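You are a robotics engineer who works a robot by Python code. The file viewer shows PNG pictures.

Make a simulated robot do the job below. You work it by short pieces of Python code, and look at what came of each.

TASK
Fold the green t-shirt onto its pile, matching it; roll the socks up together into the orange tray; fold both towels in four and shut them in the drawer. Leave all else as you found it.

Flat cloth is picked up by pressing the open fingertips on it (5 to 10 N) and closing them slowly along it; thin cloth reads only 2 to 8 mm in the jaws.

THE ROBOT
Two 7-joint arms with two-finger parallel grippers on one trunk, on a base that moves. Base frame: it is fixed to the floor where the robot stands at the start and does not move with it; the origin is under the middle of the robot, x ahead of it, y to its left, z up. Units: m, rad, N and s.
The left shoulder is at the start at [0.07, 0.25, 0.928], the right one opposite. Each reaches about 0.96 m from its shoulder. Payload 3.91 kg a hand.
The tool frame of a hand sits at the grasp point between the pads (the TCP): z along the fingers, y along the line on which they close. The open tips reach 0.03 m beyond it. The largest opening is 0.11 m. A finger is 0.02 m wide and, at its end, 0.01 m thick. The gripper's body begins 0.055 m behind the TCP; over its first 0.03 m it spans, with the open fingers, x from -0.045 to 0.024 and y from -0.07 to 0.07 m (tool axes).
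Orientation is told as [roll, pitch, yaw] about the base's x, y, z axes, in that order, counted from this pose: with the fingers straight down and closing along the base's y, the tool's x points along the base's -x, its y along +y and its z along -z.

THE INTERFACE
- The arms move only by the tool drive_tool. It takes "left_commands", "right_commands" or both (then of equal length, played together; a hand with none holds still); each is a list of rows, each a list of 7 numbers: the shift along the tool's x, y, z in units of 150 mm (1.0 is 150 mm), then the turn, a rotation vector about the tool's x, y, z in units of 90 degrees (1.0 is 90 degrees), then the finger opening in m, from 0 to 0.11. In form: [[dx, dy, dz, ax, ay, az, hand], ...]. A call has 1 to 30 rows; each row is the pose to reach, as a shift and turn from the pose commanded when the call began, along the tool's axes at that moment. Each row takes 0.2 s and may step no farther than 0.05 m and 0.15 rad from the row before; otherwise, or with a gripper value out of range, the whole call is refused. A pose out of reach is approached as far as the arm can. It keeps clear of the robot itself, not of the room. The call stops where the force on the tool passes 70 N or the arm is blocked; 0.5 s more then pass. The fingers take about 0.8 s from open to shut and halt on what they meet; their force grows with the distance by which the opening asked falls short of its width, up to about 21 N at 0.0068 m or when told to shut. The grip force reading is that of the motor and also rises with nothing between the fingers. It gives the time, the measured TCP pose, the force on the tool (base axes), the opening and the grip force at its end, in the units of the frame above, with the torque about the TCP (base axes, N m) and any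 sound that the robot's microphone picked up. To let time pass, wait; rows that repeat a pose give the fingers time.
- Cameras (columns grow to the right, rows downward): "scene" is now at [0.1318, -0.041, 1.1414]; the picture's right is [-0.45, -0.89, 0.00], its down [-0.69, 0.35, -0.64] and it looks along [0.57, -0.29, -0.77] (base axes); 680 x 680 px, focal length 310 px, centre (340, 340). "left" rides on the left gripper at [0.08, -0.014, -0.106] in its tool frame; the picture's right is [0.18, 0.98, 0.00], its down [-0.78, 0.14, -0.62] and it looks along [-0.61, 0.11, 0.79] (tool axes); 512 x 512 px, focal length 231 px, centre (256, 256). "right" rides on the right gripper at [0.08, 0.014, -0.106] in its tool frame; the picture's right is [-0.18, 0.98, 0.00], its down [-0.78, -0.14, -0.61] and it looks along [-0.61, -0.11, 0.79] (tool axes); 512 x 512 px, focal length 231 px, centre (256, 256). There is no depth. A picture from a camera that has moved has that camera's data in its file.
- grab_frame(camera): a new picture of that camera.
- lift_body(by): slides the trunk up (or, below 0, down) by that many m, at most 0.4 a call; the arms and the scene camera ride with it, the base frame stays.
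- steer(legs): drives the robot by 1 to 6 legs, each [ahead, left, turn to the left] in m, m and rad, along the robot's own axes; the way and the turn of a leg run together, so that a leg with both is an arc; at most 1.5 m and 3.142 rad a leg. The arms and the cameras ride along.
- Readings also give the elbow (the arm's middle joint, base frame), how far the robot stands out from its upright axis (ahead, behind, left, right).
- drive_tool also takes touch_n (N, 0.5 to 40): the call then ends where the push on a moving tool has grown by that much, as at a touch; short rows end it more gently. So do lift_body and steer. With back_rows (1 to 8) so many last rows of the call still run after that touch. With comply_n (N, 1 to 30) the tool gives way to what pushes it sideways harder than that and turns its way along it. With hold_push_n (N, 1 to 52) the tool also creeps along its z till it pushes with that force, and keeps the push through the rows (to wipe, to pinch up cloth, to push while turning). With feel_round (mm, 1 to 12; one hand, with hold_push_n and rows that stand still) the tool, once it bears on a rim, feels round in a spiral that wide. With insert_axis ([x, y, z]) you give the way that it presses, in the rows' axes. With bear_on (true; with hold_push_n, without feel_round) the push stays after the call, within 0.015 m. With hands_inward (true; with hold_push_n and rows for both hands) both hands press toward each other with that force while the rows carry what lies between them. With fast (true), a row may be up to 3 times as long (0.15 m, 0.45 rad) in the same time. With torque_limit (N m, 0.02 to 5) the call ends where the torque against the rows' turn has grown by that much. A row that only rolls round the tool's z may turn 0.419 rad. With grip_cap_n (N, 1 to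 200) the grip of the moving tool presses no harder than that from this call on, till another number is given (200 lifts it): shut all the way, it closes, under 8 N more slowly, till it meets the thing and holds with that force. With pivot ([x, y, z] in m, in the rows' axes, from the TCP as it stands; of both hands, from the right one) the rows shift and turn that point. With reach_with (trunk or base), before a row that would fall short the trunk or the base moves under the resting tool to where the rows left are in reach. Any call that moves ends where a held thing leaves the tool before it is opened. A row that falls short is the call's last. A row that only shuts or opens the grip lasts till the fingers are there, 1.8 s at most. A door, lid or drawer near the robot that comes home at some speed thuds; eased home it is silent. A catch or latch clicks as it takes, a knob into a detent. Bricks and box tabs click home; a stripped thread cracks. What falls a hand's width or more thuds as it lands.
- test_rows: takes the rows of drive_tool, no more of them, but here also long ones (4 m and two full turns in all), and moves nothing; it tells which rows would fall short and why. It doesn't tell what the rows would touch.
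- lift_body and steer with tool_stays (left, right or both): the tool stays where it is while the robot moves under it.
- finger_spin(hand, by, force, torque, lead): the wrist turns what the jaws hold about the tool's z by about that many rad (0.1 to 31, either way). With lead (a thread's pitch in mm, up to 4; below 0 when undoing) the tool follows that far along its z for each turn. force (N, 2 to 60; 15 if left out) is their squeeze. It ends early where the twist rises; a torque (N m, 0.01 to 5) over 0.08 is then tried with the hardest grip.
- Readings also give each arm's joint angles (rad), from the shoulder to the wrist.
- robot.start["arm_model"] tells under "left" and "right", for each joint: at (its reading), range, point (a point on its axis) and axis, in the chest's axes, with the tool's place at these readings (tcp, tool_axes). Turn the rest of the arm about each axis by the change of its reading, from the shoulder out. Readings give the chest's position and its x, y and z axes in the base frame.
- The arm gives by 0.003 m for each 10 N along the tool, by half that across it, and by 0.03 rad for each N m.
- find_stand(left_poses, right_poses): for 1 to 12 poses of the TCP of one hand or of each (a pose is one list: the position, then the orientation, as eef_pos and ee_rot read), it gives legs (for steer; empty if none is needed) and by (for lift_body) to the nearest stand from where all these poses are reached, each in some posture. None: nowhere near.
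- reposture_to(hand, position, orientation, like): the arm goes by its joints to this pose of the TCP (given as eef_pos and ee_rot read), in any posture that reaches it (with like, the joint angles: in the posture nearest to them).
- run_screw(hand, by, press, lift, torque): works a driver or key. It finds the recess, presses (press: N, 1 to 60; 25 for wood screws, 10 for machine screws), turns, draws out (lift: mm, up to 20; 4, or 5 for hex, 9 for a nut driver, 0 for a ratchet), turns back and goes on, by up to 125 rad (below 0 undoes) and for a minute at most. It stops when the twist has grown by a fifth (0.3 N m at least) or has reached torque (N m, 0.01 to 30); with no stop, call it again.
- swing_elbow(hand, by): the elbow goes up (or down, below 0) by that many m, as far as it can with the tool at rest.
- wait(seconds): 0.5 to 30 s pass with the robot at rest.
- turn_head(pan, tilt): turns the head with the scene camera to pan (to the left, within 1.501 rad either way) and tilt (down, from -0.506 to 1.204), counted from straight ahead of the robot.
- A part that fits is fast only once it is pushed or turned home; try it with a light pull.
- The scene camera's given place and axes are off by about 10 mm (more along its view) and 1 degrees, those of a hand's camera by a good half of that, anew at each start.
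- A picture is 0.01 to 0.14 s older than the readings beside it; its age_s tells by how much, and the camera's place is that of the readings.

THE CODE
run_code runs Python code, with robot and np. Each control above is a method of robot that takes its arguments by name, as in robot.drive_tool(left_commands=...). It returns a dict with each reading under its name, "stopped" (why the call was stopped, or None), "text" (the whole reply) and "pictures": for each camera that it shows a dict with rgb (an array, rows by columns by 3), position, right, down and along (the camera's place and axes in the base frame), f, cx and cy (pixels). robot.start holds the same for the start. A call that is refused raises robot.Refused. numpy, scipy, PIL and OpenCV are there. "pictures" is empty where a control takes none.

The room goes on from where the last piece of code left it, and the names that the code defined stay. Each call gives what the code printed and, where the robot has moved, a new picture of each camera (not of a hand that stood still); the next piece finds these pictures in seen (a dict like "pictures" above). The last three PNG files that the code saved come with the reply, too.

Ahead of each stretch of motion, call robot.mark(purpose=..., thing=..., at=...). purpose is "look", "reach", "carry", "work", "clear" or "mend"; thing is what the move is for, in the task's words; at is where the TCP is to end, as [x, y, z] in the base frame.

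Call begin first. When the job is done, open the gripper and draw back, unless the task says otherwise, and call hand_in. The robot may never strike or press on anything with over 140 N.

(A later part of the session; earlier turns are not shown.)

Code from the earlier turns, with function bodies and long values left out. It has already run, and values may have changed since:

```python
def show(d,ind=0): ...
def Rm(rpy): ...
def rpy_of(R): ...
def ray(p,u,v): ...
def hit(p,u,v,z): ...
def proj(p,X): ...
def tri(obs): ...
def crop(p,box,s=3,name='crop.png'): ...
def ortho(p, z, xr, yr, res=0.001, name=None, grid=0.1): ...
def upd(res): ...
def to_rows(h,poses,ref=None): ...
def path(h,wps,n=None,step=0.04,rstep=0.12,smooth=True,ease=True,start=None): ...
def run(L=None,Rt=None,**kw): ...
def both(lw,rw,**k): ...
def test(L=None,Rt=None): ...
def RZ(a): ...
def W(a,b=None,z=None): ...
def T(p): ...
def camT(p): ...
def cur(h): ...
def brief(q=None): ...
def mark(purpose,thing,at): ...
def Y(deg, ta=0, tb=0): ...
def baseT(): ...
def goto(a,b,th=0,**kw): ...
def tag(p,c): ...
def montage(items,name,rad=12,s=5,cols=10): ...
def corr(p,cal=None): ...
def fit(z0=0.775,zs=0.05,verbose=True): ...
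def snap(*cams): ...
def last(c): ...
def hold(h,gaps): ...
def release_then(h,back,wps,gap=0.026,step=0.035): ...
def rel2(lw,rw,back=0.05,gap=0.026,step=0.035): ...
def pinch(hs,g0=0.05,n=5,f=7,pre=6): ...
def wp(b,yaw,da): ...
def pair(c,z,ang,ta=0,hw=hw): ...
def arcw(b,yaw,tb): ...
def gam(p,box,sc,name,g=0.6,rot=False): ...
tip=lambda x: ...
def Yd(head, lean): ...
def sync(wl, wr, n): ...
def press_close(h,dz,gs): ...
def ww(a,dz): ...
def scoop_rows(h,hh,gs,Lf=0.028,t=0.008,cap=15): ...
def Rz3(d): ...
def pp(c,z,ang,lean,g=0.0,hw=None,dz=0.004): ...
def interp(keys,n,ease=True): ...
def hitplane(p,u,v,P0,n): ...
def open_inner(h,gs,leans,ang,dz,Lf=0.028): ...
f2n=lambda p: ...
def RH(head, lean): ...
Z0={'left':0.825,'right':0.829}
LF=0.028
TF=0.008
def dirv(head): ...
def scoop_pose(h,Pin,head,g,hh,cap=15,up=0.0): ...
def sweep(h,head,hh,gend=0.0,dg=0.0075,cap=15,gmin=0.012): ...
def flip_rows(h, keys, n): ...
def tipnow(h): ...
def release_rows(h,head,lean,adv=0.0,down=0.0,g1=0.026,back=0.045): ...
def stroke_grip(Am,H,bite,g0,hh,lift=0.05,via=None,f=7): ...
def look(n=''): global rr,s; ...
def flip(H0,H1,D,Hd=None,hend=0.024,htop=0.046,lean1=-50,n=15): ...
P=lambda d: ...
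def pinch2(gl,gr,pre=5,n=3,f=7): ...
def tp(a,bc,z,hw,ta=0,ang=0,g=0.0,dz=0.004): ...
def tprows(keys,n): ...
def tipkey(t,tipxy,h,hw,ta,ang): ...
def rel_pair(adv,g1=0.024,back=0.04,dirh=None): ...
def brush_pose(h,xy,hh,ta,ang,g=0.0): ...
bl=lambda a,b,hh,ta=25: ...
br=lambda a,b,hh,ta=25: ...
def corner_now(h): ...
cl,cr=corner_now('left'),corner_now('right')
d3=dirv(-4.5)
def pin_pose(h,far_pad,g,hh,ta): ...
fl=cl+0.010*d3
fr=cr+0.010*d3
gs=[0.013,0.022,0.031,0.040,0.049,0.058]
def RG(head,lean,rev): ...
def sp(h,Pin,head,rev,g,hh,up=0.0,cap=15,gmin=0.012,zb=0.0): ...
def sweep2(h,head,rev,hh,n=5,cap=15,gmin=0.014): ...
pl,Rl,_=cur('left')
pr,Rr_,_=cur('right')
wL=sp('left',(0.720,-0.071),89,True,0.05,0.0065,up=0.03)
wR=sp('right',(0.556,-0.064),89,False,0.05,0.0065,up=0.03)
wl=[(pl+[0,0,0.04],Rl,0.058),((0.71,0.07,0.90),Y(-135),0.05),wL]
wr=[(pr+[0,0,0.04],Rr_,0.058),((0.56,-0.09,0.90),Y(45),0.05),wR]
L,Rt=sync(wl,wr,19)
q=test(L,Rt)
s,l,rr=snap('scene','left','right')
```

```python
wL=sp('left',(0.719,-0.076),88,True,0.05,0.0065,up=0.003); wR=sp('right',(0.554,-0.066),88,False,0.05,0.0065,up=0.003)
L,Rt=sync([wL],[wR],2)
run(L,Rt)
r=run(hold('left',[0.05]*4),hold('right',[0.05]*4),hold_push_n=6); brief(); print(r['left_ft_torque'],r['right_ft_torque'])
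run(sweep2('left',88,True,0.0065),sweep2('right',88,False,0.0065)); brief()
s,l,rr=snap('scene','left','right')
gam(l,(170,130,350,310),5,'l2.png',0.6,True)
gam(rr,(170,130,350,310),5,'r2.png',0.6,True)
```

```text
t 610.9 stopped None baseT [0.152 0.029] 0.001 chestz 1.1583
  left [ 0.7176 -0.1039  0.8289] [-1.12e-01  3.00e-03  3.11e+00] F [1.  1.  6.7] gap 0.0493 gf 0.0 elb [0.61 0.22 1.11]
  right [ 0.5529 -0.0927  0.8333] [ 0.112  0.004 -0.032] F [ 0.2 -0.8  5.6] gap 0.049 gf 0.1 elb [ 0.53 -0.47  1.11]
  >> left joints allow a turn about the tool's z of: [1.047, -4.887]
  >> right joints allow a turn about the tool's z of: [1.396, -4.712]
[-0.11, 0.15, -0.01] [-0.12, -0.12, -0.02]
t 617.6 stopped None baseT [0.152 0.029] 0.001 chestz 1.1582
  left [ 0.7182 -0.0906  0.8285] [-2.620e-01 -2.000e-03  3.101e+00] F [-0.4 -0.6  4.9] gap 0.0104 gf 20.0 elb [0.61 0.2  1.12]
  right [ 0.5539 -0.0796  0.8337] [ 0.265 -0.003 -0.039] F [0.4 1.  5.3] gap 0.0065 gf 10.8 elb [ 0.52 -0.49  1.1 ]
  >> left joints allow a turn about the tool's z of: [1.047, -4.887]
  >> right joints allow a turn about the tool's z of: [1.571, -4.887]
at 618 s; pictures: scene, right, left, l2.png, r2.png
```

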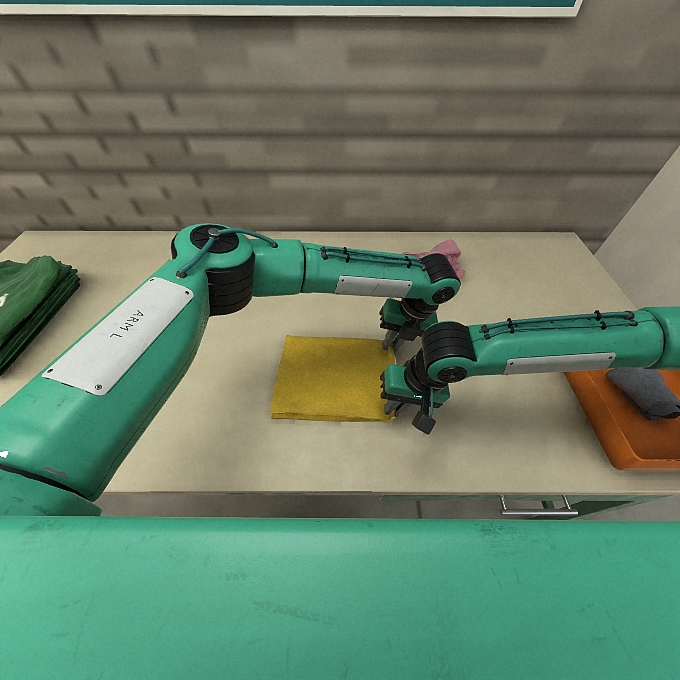

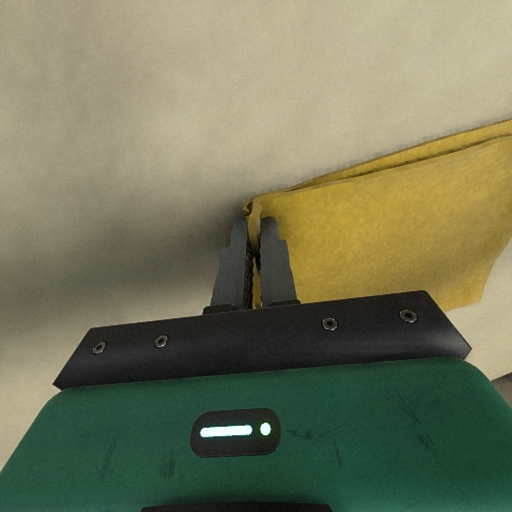

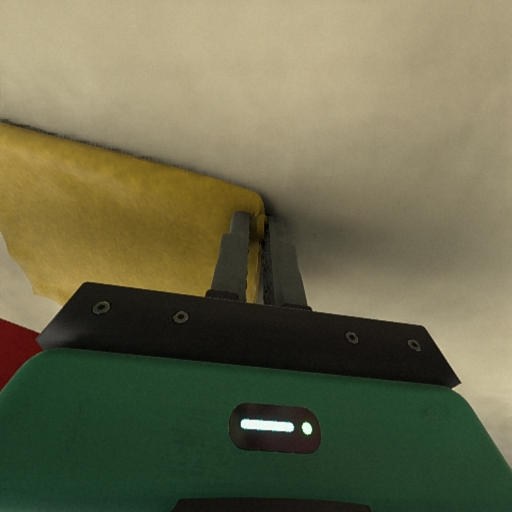

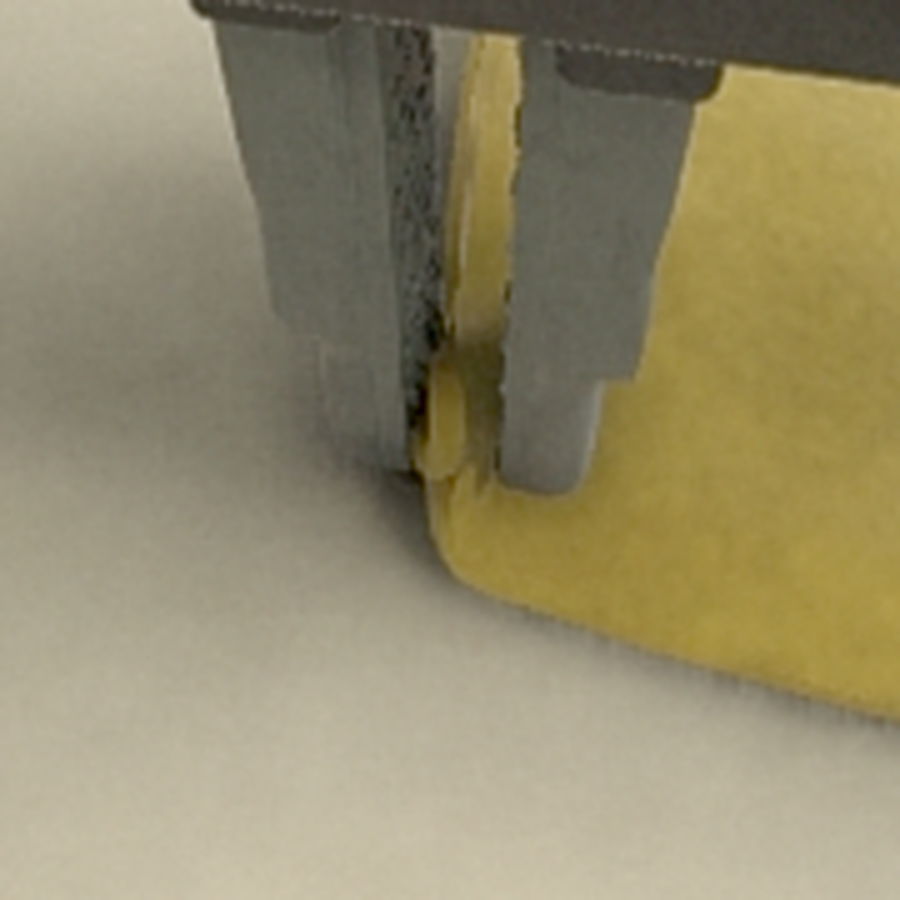

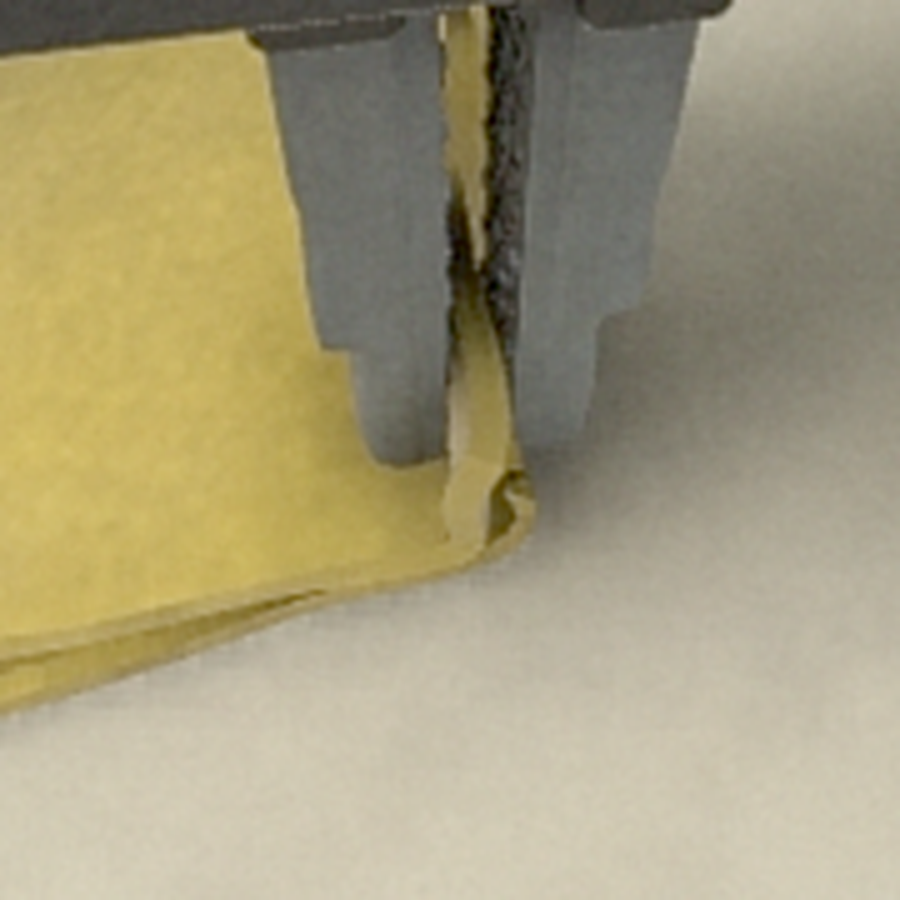

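```python
mark('work','yellow towel, second fold',(0.64,0.155,0.84))
def fold_rows(h,rev,head0,head1,end,lean1,htop,hend,n):
    p,R,g=cur(h); t0=p+LF*R[:,2]; h0=t0[2]-(Z0[h]-LF)
    l0=np.degrees(np.arcsin(np.dot(R[:,2],dirv(head0))))
    e=np.array(end); P=lambda f: tuple(t0[:2]+f*(e-t0[:2])); Hh=lambda f: head0+f*(head1-head0); Le=lambda f: l0+f*(lean1-l0)
    K=interp([(0,*P(0),h0,head0,l0),(0.22,*P(0.11),0.53*htop,Hh(0.2),Le(0.15)),(0.52,*P(0.48),htop,Hh(0.5),Le(0.48)),(0.8,*P(0.82),0.62*htop,Hh(0.8),Le(0.8)),(1,*P(1),hend,head1,lean1)],n)
    out=[]
    for k in K:
        Rn=RG(k[3],k[4],rev); out.append((np.array([k[0],k[1],Z0[h]-LF+k[2]])-LF*Rn[:,2],Rn,0.0))
    return out
L=fold_rows('left',True,88,91,(0.722,0.139),-35,0.095,0.022,16)
Rt=fold_rows('right',False,88,91,(0.557,0.141),-35,0.095,0.022,16)
q=test(L,Rt); assert 'every row' in q['text']
run(L,Rt); brief()
s,l,rr=snap('scene','left','right')
gam(l,(130,90,400,330),4,'l2.png',0.7,True)
gam(rr,(130,90,400,330),4,'r2.png',0.7,True)
```

```text
every row is in reach
t 622.0 stopped None baseT [0.152 0.029] 0.001 chestz 1.1601
  left [0.721  0.1557 0.8392] [ 6.160e-01  3.000e-03 -3.118e+00] F [-0.2  0.2  0.3] gap 0.005 gf 21.2 elb [0.49 0.55 1.06]
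  right [0.5568 0.1579 0.8423] [-0.614 -0.003  0.015] F [ 0.6 -0.4  0.6] gap 0.005 gf 21.1 elb [ 0.6  -0.08  1.13]
  >> left joints allow a turn about the tool's z of: [0.698, -5.934]
  >> right joints allow a turn about the tool's z of: [1.222, -4.712]
at 622 s; pictures: scene, right, left, l2.png, r2.png
```

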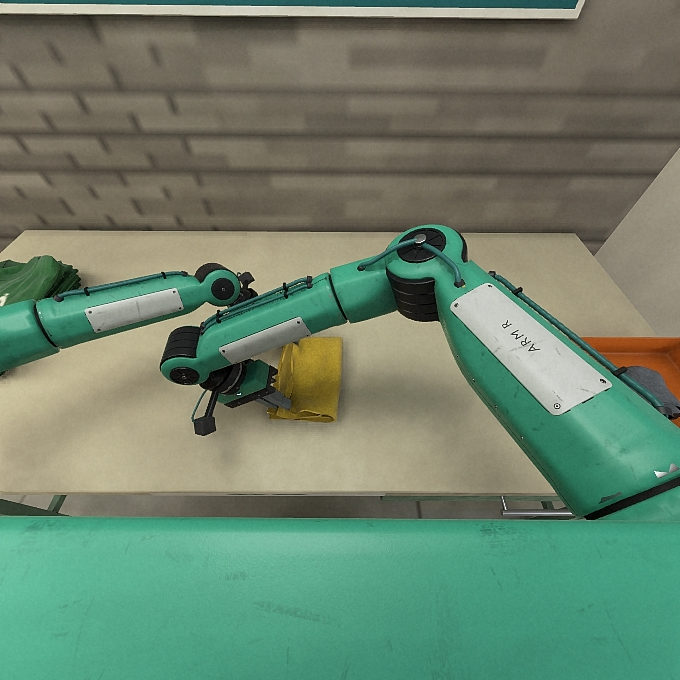

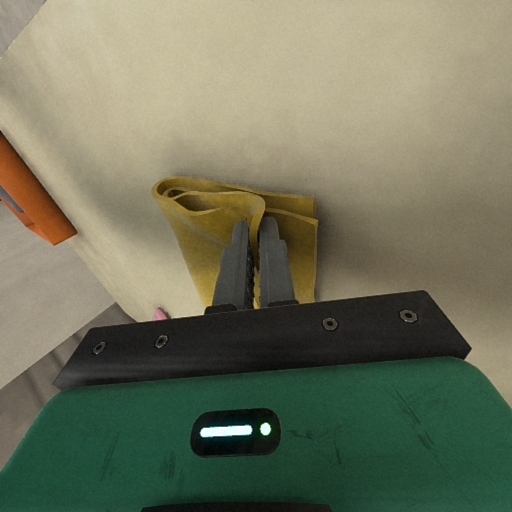

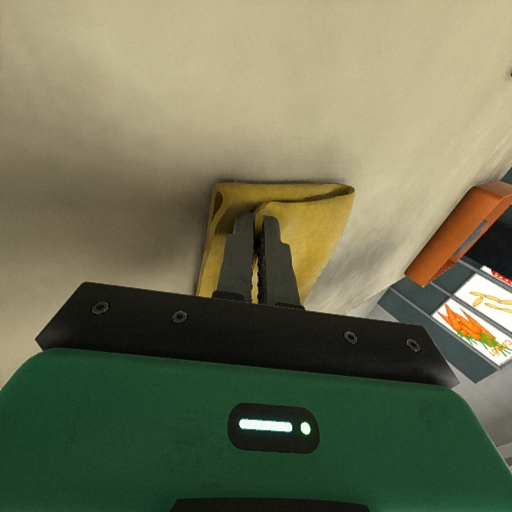

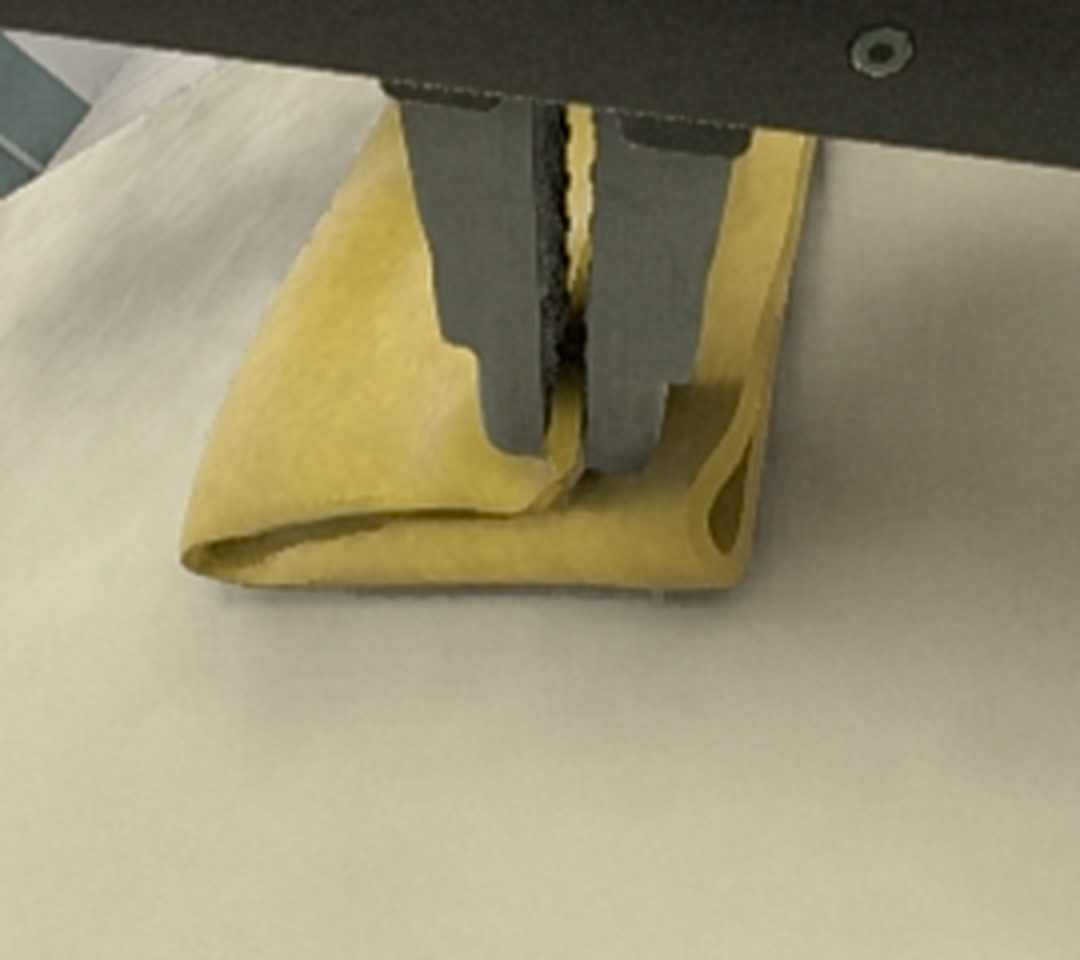

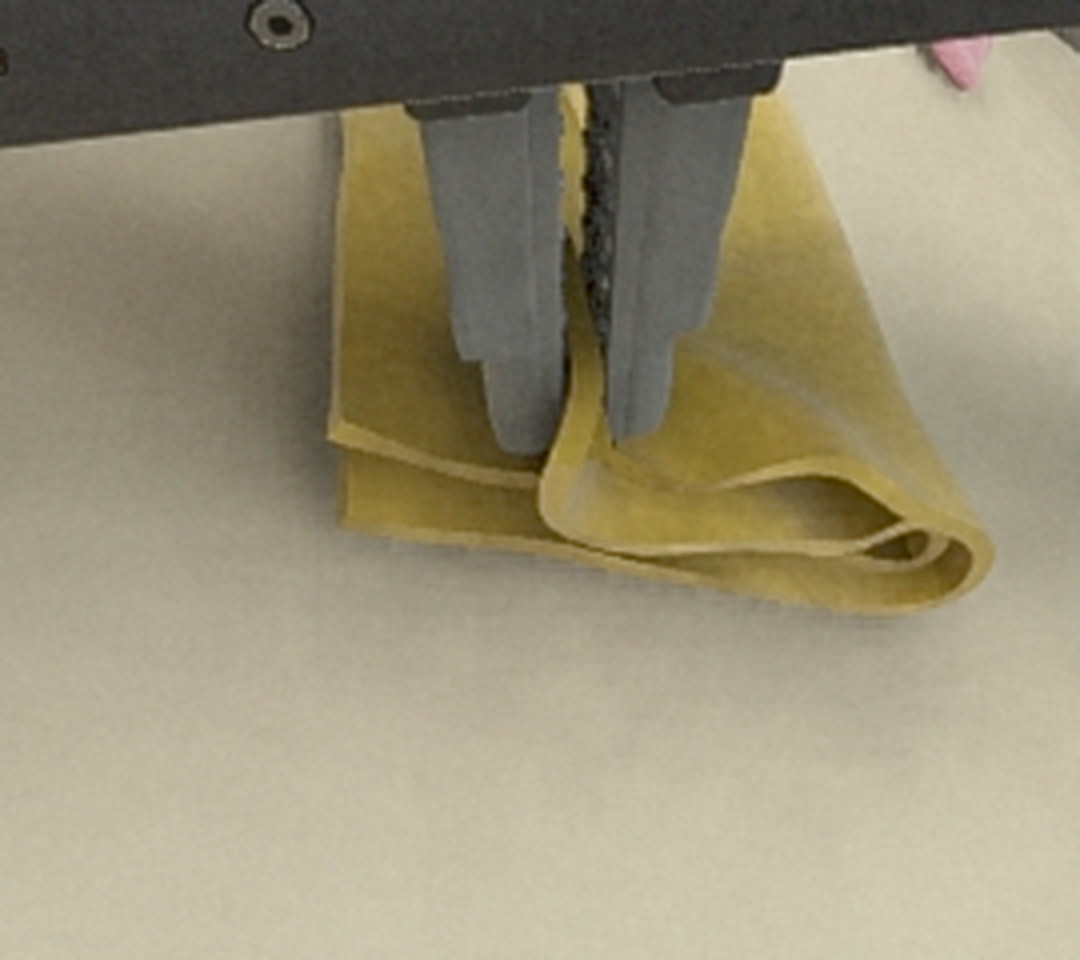

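```python
mark('clear','yellow towel',(0.64,0.20,0.885))
L,Rt=rel_pair(0.002,g1=0.022)
q=test(L,Rt); assert 'every row' in q['text']
run(L,Rt); brief()
s,l,rr=snap('scene','left','right')
gam(l,(130,90,400,330),4,'l2.png',0.7,True)
gam(rr,(130,90,400,330),4,'r2.png',0.7,True)
ortho(s,0.812,(0.48,0.84),(-0.1,0.28),0.0005,'o.png',0.05)
```

```text
every row is in reach
t 623.9 stopped None baseT [0.152 0.029] 0.001 chestz 1.1591
  left [0.7202 0.1903 0.8786] [ 6.180e-01  2.000e-03 -3.117e+00] F [ 0.7  0.4 -0.1] gap 0.0216 gf 0.0 elb [0.48 0.58 1.08]
  right [0.5558 0.1927 0.8821] [-0.614 -0.002  0.015] F [-0.4 -0.8  0.3] gap 0.0223 gf 0.1 elb [ 0.59 -0.05  1.15]
  >> left joints allow a turn about the tool's z of: [0.524, -5.934]
  >> right joints allow a turn about the tool's z of: [1.222, -4.712]
at 624 s; pictures: scene, right, left, l2.png, r2.png, o.png
```

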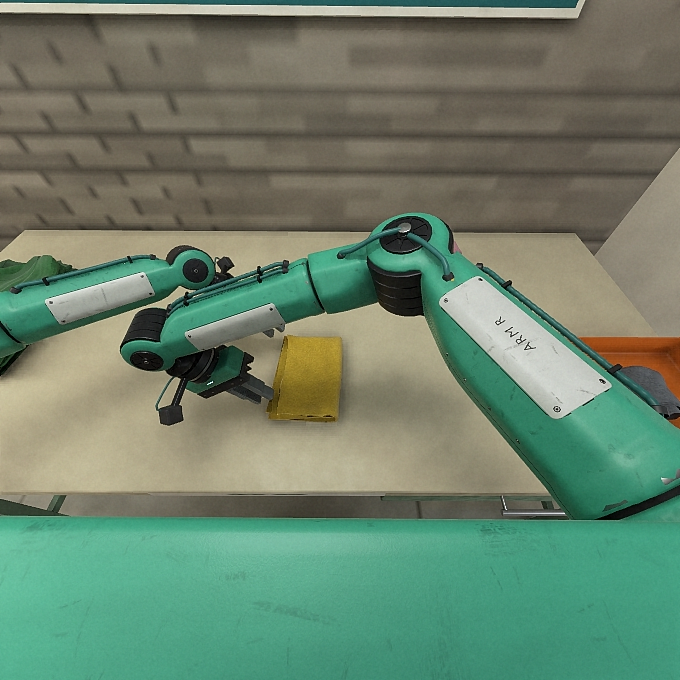

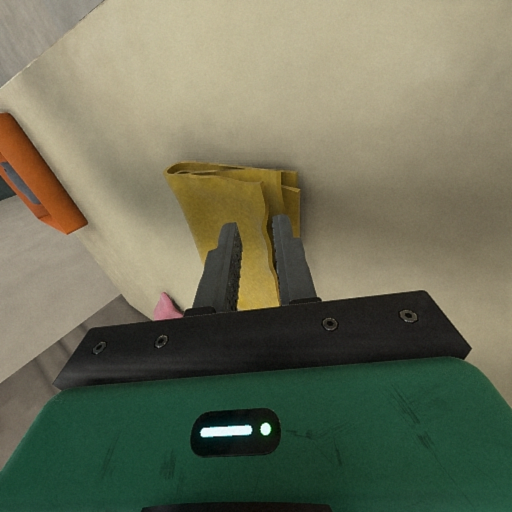

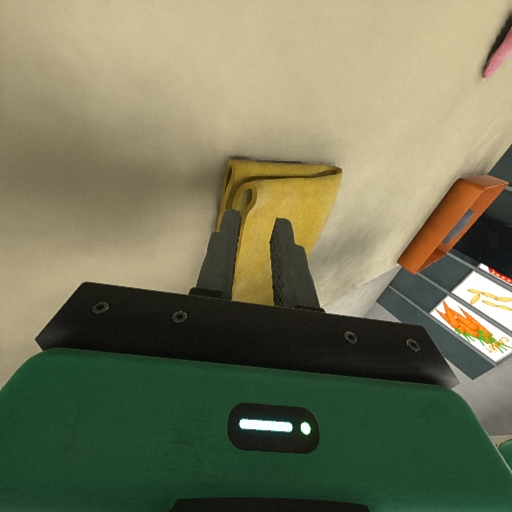

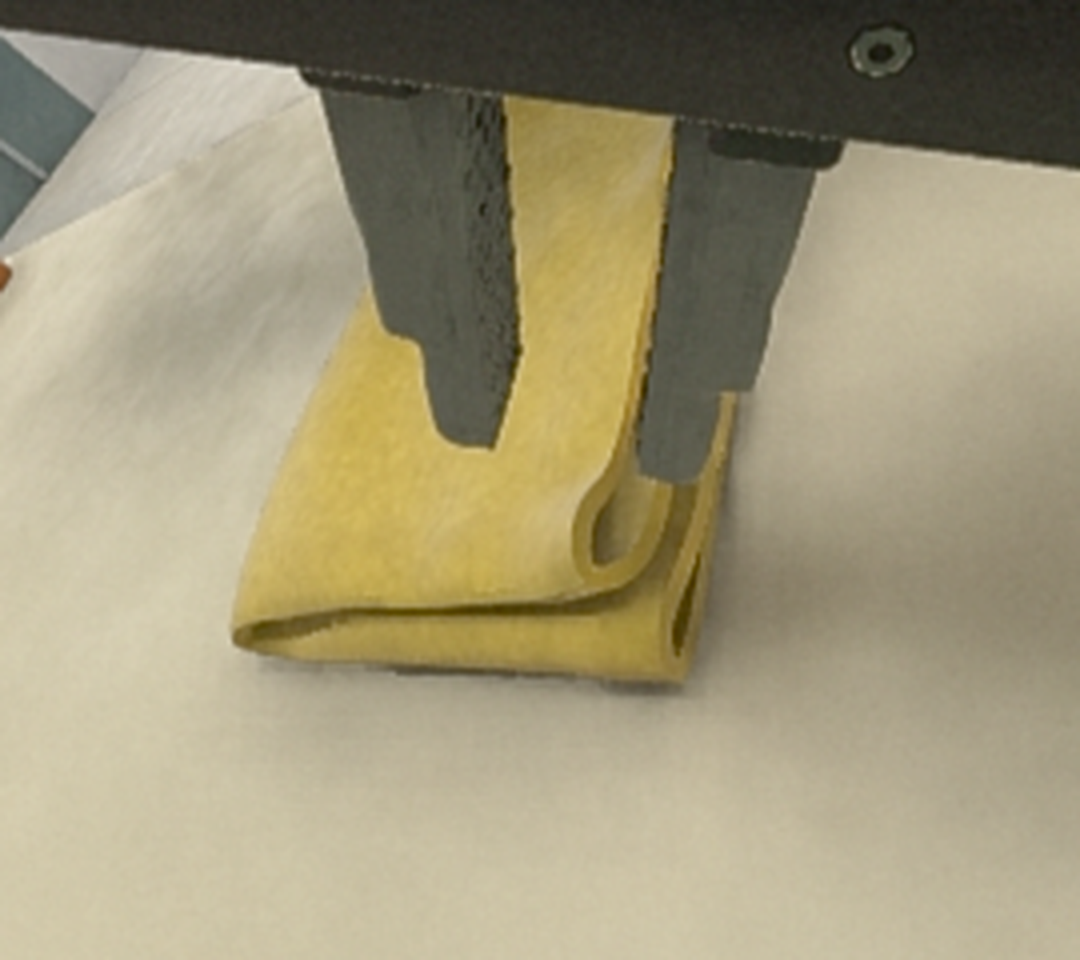

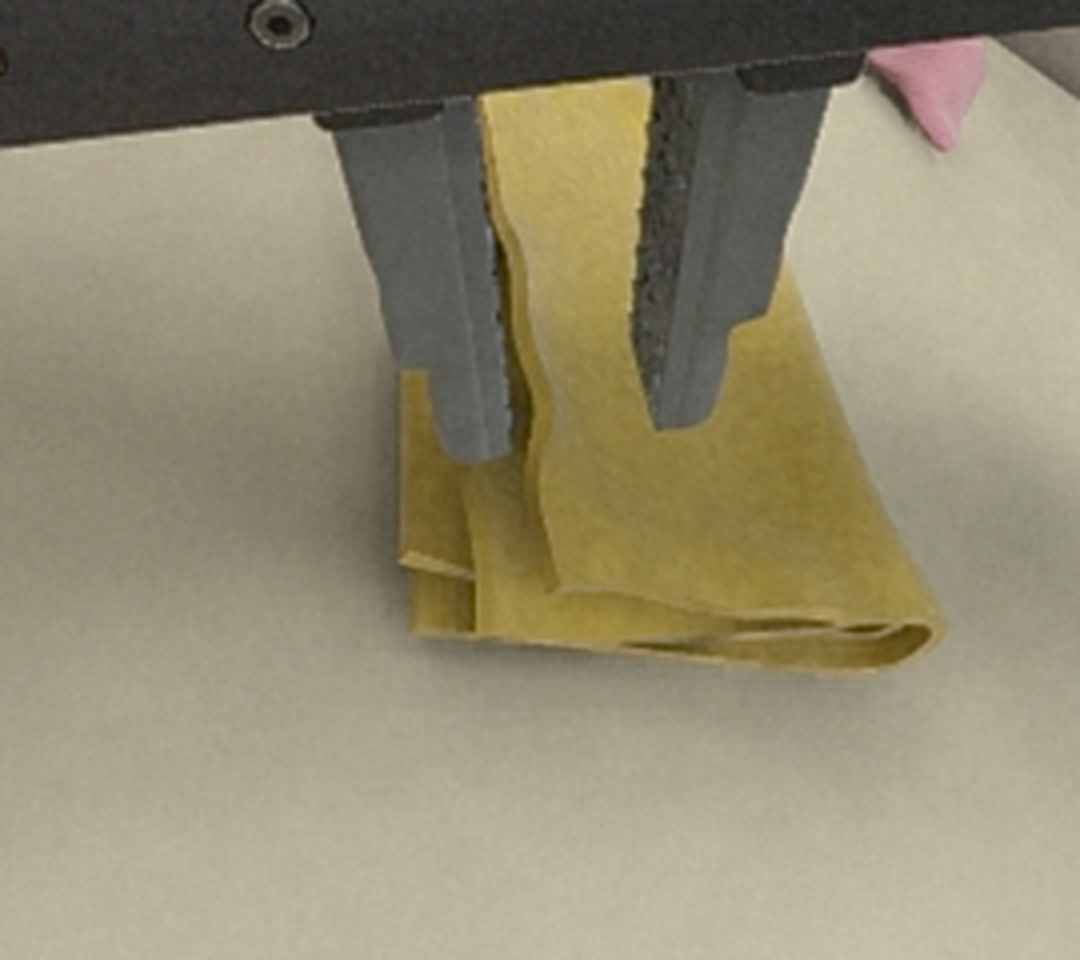

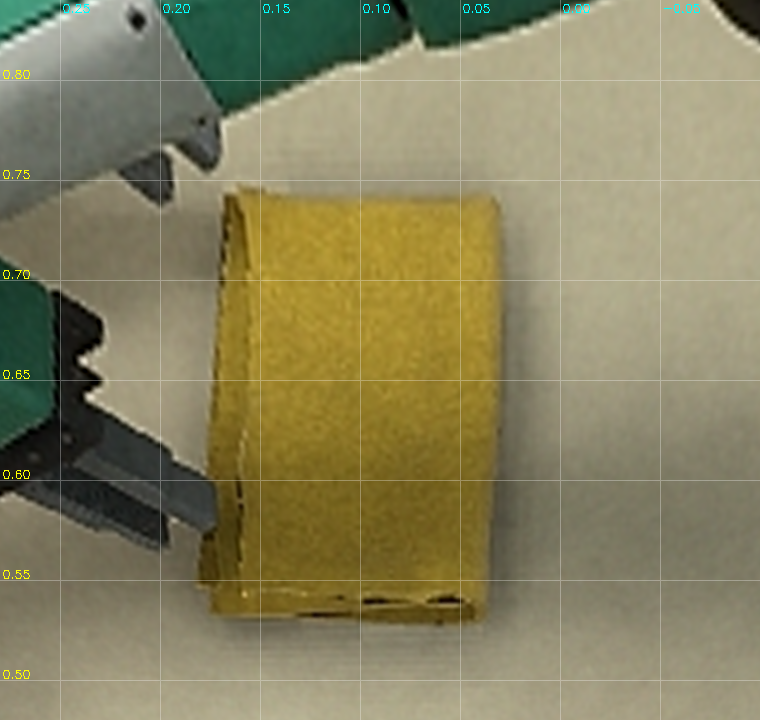

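```python
cs=[]
for nm,(u,v),z in [('1',(296.75,172),0.802),('2',(299.25,191.25),0.806),('3',(280.5,172),0.809),('4',(260.75,182),0.814)]:
    X=hit(rr,u,v,z); cs.append(X); print(nm,np.round(X,4))
print(max(np.linalg.norm(a[:2]-b[:2]) for a in cs for b in cs))
print('far low',np.round(hit(l,229,160,0.803),3),'far top',np.round(hit(l,250,184,0.822),3),'fold far',np.round(hit(l,342,171,0.815),3),'fold near',np.round(hit(rr,164,173,0.812),3))
```

```text
1 [0.5346 0.1742 0.802 ]
2 [0.548  0.1776 0.806 ]
3 [0.5326 0.1642 0.809 ]
4 [0.5398 0.1478 0.814 ]
0.03092983175560506
far low [0.744 0.166 0.803] far top [0.733 0.156 0.822] fold far [0.738 0.031 0.815] fold near [0.541 0.011 0.812]
at 624 s; pictures: none, as the robot has not moved
```

```python
mark('work','yellow towel, draw the top corner even',(0.565,0.14,0.842))
def sp2(h,Pin,head,rev,g,hin,hout,up=0.0,cap=15,gmin=0.012):
    return sp(h,Pin,head,rev,g,hin-hout,up=up,cap=cap,gmin=gmin,zb=hout)
w=sp2('right',(0.564,0.117),-90,True,0.041,0.0135,0.0108,up=0.002)
Rt=path('right',[(w[0]+[0,0.012,0.035],RG(-90,14,True),0.041),w],step=0.025)
run(None,Rt)
r=run(None,hold('right',[0.041]*3),hold_push_n=4); brief(); print(r['right_ft_torque'])
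s,rr=snap('scene','right')
gam(rr,(150,110,380,320),4,'r2.png',0.7,True)
```

```text
t 626.3 stopped None baseT [0.152 0.029] 0.001 chestz 1.1596
  left [0.7199 0.1904 0.8784] [ 6.180e-01  2.000e-03 -3.117e+00] F [ 0.9  0.2 -0.2] gap 0.0216 gf 0.0 elb [0.47 0.58 1.08]
  right [0.5638 0.1387 0.8432] [-0.056  0.004  0.007] F [0.4 0.1 3.8] gap 0.0414 gf 0.0 elb [ 0.62 -0.21  1.12]
  >> right joints allow a turn about the tool's z of: [1.222, -4.712]
[-0.01, 0.0, -0.01]
at 626 s; pictures: scene, right, r2.png
```

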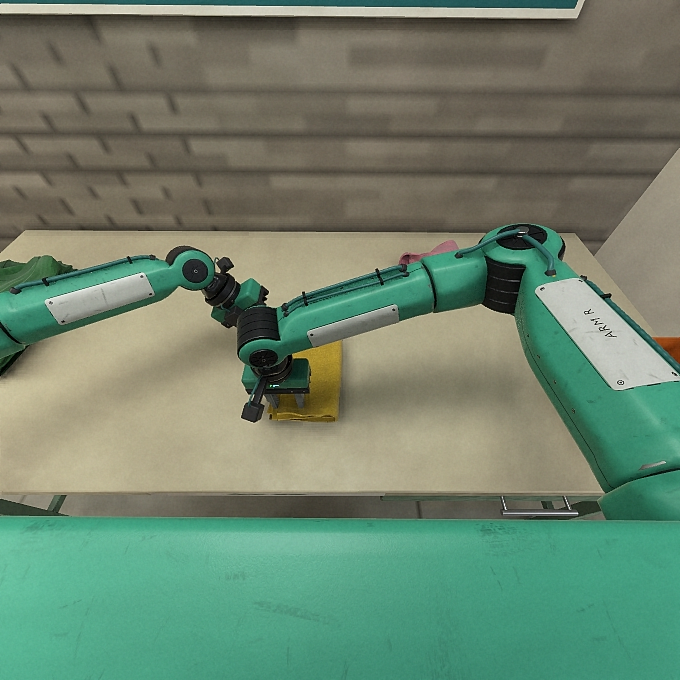

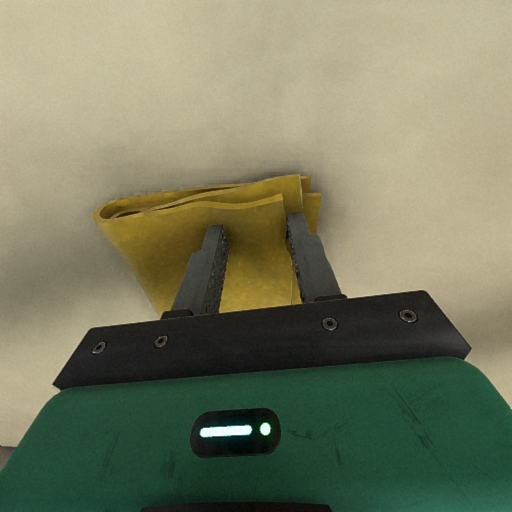

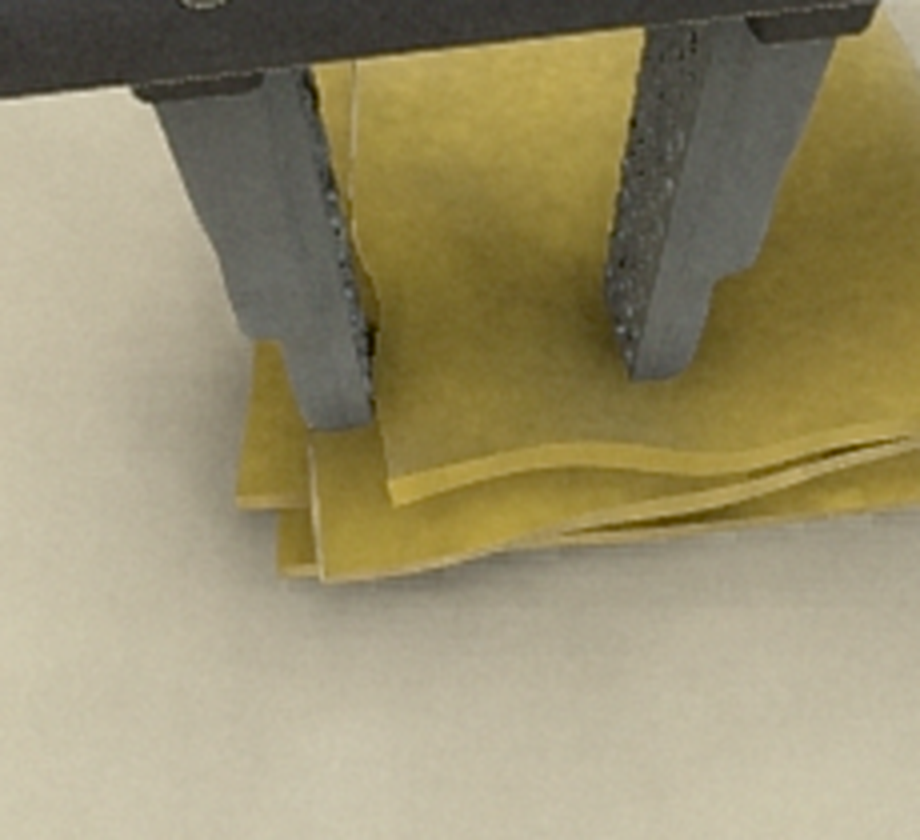

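```python
run(None,sweep2('right',-90,True,0.0015,n=4,cap=5)[:-1]); brief()
rr=snap('right'); rr=rr[0] if isinstance(rr,(list,tuple)) else rr
gam(rr,(150,110,380,320),4,'r1.png',0.7,True)
p,R,g=cur('right')
R2=RG(-90,30,True)
tp0=p+LF*R[:,2]
Rt=path('right',[(tp0+[0,0.004,0.008]-LF*RG(-90,15,True)[:,2],RG(-90,15,True),0.0),(tp0+[-0.002,0.019,0.008]-LF*R2[:,2],R2,0.0)],step=0.01)
run(None,Rt); brief()
rr=snap('right'); rr=rr[0] if isinstance(rr,(list,tuple)) else rr
gam(rr,(150,110,380,320),4,'r2.png',0.7,True)
```

```text
t 628.5 stopped None baseT [0.152 0.029] 0.001 chestz 1.1596
  left [0.7199 0.1904 0.8784] [ 6.180e-01  2.000e-03 -3.117e+00] F [0.6 0.3 0. ] gap 0.0216 gf 0.1 elb [0.47 0.58 1.08]
  right [0.5636 0.1258 0.8447] [-0.067  0.    -0.006] F [0.2 0.6 5.3] gap 0.0122 gf 20.5 elb [ 0.62 -0.22  1.12]
  >> right joints allow a turn about the tool's z of: [1.222, -4.712]
t 629.9 stopped None baseT [0.152 0.029] 0.001 chestz 1.1594
  left [0.7198 0.1906 0.8785] [ 6.180e-01  2.000e-03 -3.117e+00] F [ 0.8 -0.2 -0.4] gap 0.0216 gf 0.1 elb [0.48 0.58 1.08]
  right [0.5614 0.1566 0.8475] [-0.522 -0.004 -0.001] F [ 0.1 -0.6  0.5] gap 0.0115 gf 18.7 elb [ 0.6  -0.1   1.13]
  >> right joints allow a turn about the tool's z of: [1.222, -4.712]
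at 630 s; pictures: scene, right, r1.png, r2.png
```

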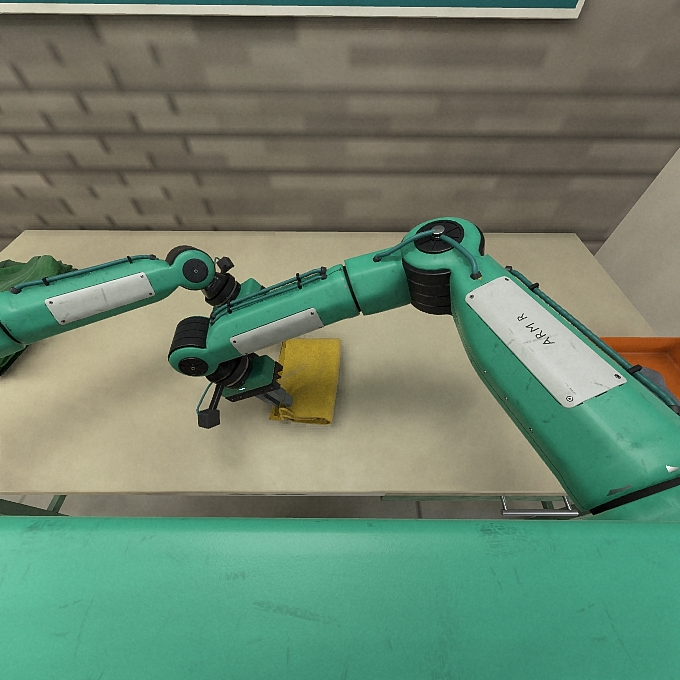

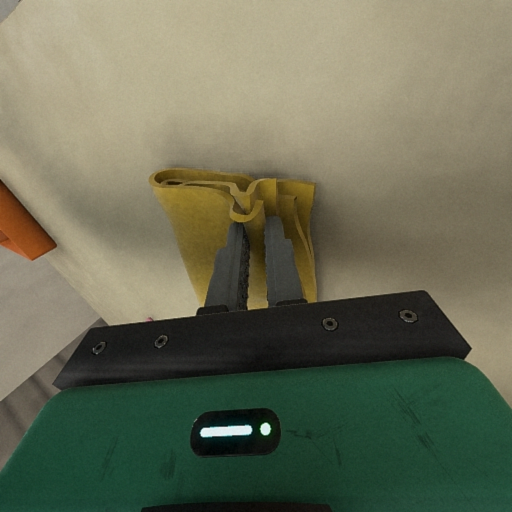

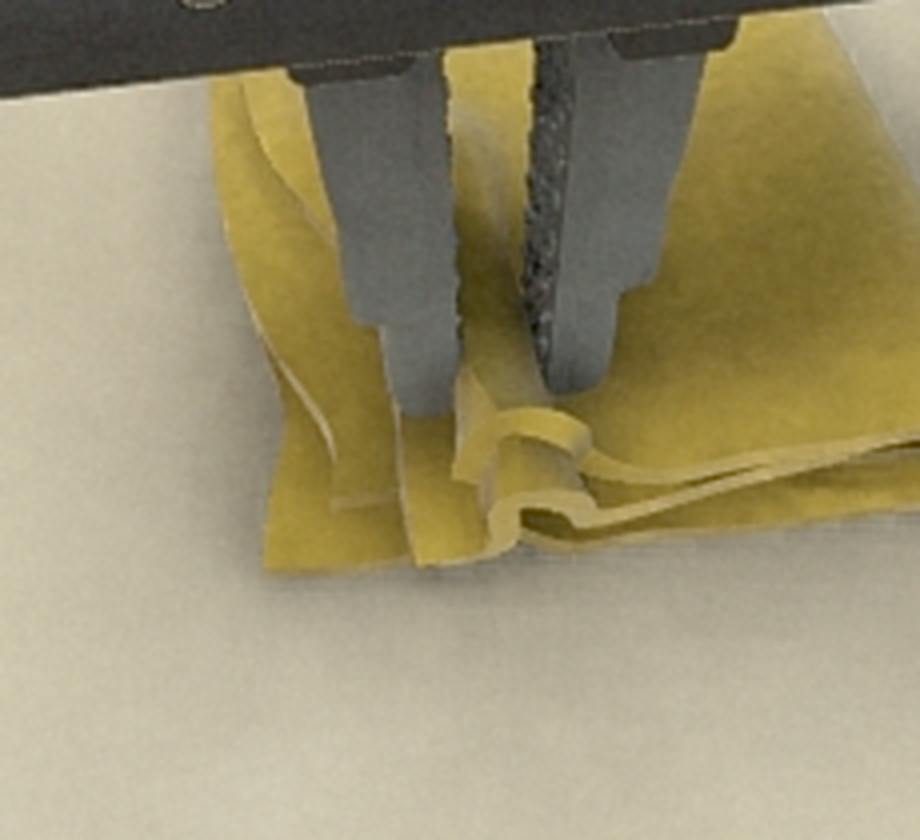

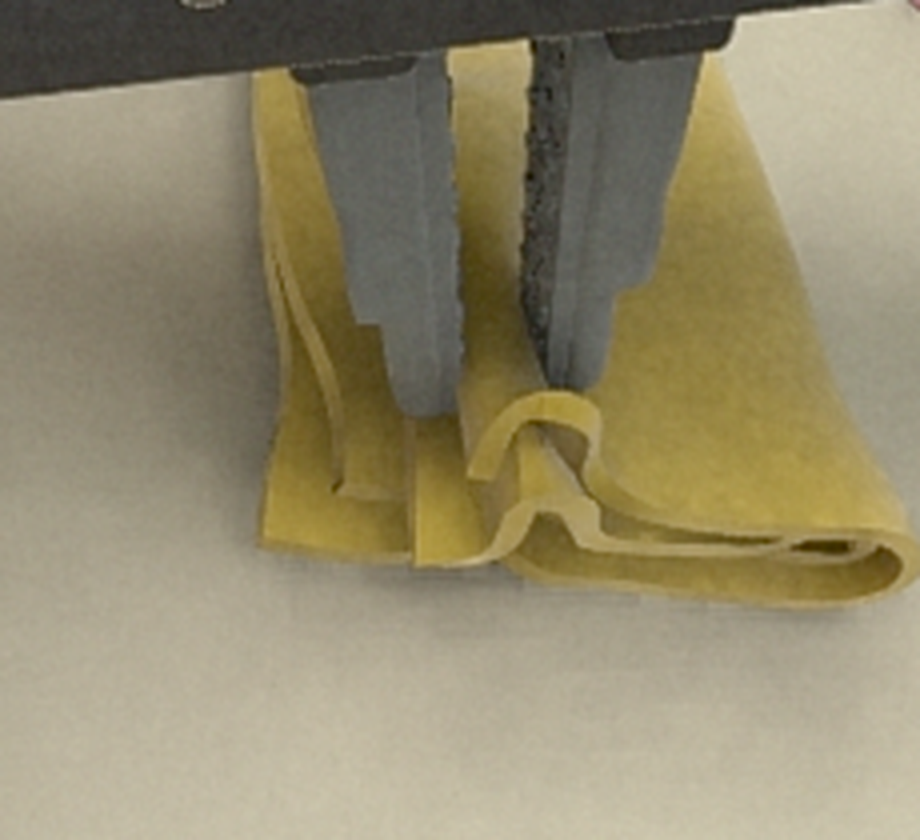

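```python
mark('mend','yellow towel, flatten the pinched edge',(0.562,0.158,0.843))
p,R,g=cur('right'); inner=p-g/2*R[:,1]+LF*R[:,2]; print(inner)
def pinp(h,inner,head,rev,g,hh,lean):
    Rn=RG(head,lean,rev); yf=Rn[:,1]*(-1 if rev else 1)
    return (np.array([inner[0],inner[1],Z0[h]-LF+hh])-g/2*yf-LF*Rn[:,2],Rn,g)
w=pinp('right',inner,-90,True,g,0.0135,4); w=(w[0],w[1],0.0)
Rt=path('right',[w],step=0.01)+[pinp('right',inner,-90,True,gg,0.0135,le) for gg,le in [(0.02,4),(0.028,4),(0.036,4),(0.044,3.5),(0.05,3.2)]]
run(None,Rt); brief()
rr=snap('right'); rr=rr[0] if isinstance(rr,(list,tuple)) else rr
gam(rr,(150,110,380,320),4,'r2.png',0.7,True)
```

```text
[0.56147951 0.13765953 0.82609614]
t 632.5 stopped None baseT [0.152 0.029] 0.001 chestz 1.1589
  left [0.7197 0.1903 0.8794] [ 6.180e-01  2.000e-03 -3.117e+00] F [ 0.6 -0.2  0. ] gap 0.0216 gf 0.0 elb [0.48 0.58 1.08]
  right [0.562  0.1637 0.8425] [-0.065  0.002  0.005] F [ 0.4 -0.5  3.1] gap 0.05 gf 0.6 elb [ 0.62 -0.18  1.12]
  >> right joints allow a turn about the tool's z of: [1.222, -4.712]
at 632 s; pictures: scene, right, r2.png
```

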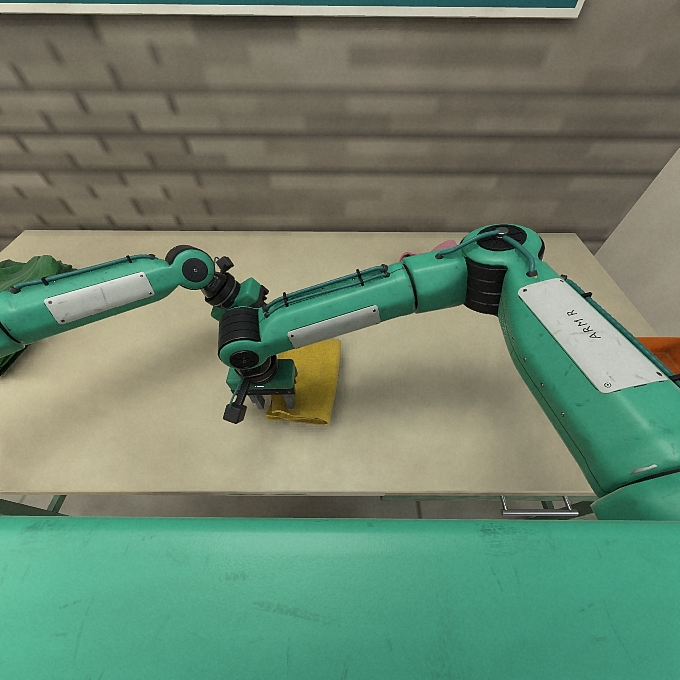

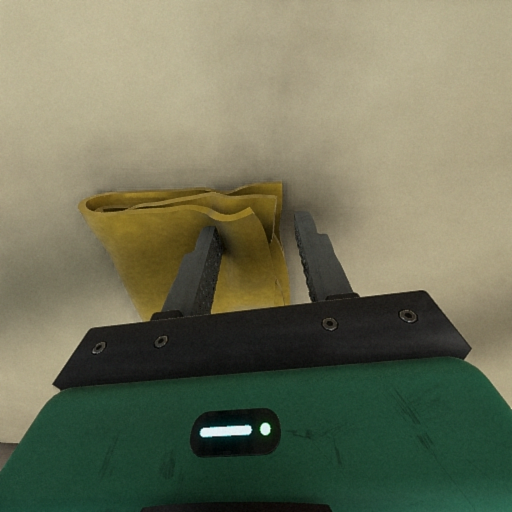

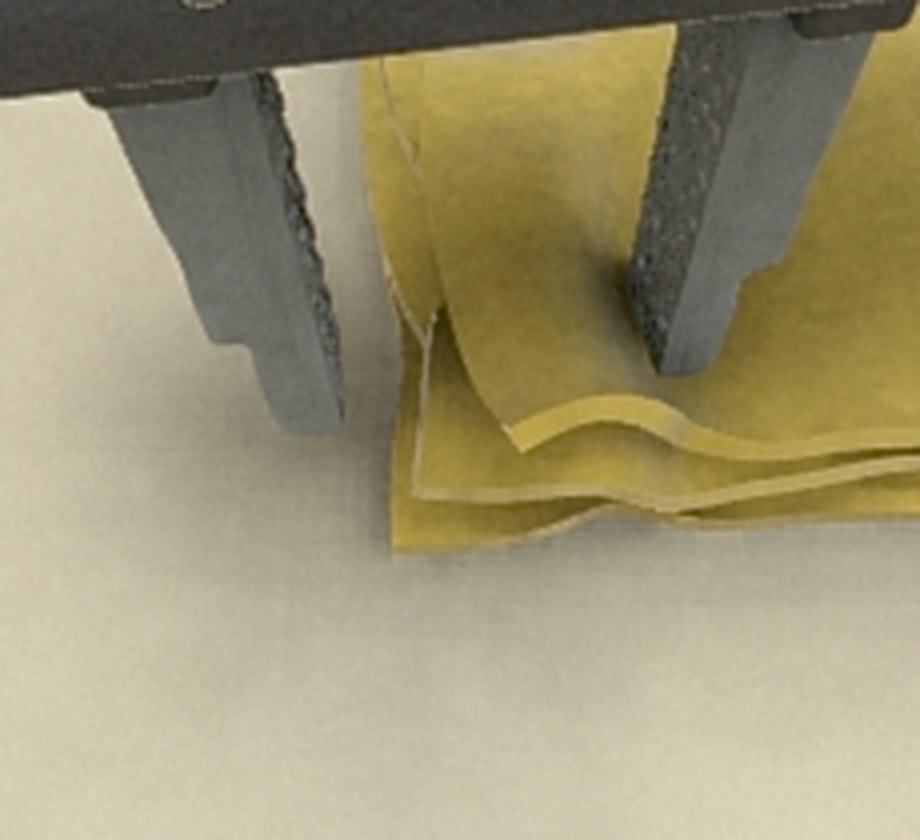

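```python
mark('clear','yellow towel',(0.68,0.0,0.98))
pl,Rl,_=cur('left'); pr,Rr_,_=cur('right')
wl=[(pl+[0,0.0,0.04],RG(91,-28,True),0.03),((0.74,0.22,0.99),Y(-125),0.04)]
wr=[(pr+[0,0,0.045],Rr_,0.05),((0.72,-0.12,0.99),Y(15),0.04)]
L,Rt=sync(wl,wr,14)
q=test(L,Rt); assert 'every row' in q['text']
run(L,Rt); brief()
s,l,rr=snap('scene','left','right')
ortho(s,0.812,(0.48,0.84),(-0.1,0.28),0.0005,'o.png',0.05)
gam(s,(255,320,365,435),7,'s2.png',0.7)
```

```text
every row is in reach
t 635.9 stopped None baseT [0.152 0.029] 0.001 chestz 1.1596
  left [0.7408 0.2196 0.9899] [-2.000e-03  2.000e-03 -2.191e+00] F [ 0.7  0.2 -0.2] gap 0.0389 gf 0.0 elb [0.53 0.53 1.19]
  right [ 0.7196 -0.1213  0.9865] [0.007 0.001 0.256] F [-0.2  0.3  0.5] gap 0.0407 gf 0.0 elb [ 0.55 -0.45  1.19]
  >> left joints allow a turn about the tool's z of: [1.745, -4.189]
  >> right joints allow a turn about the tool's z of: [2.094, -3.84]
at 636 s; pictures: scene, right, left, o.png, s2.png
```

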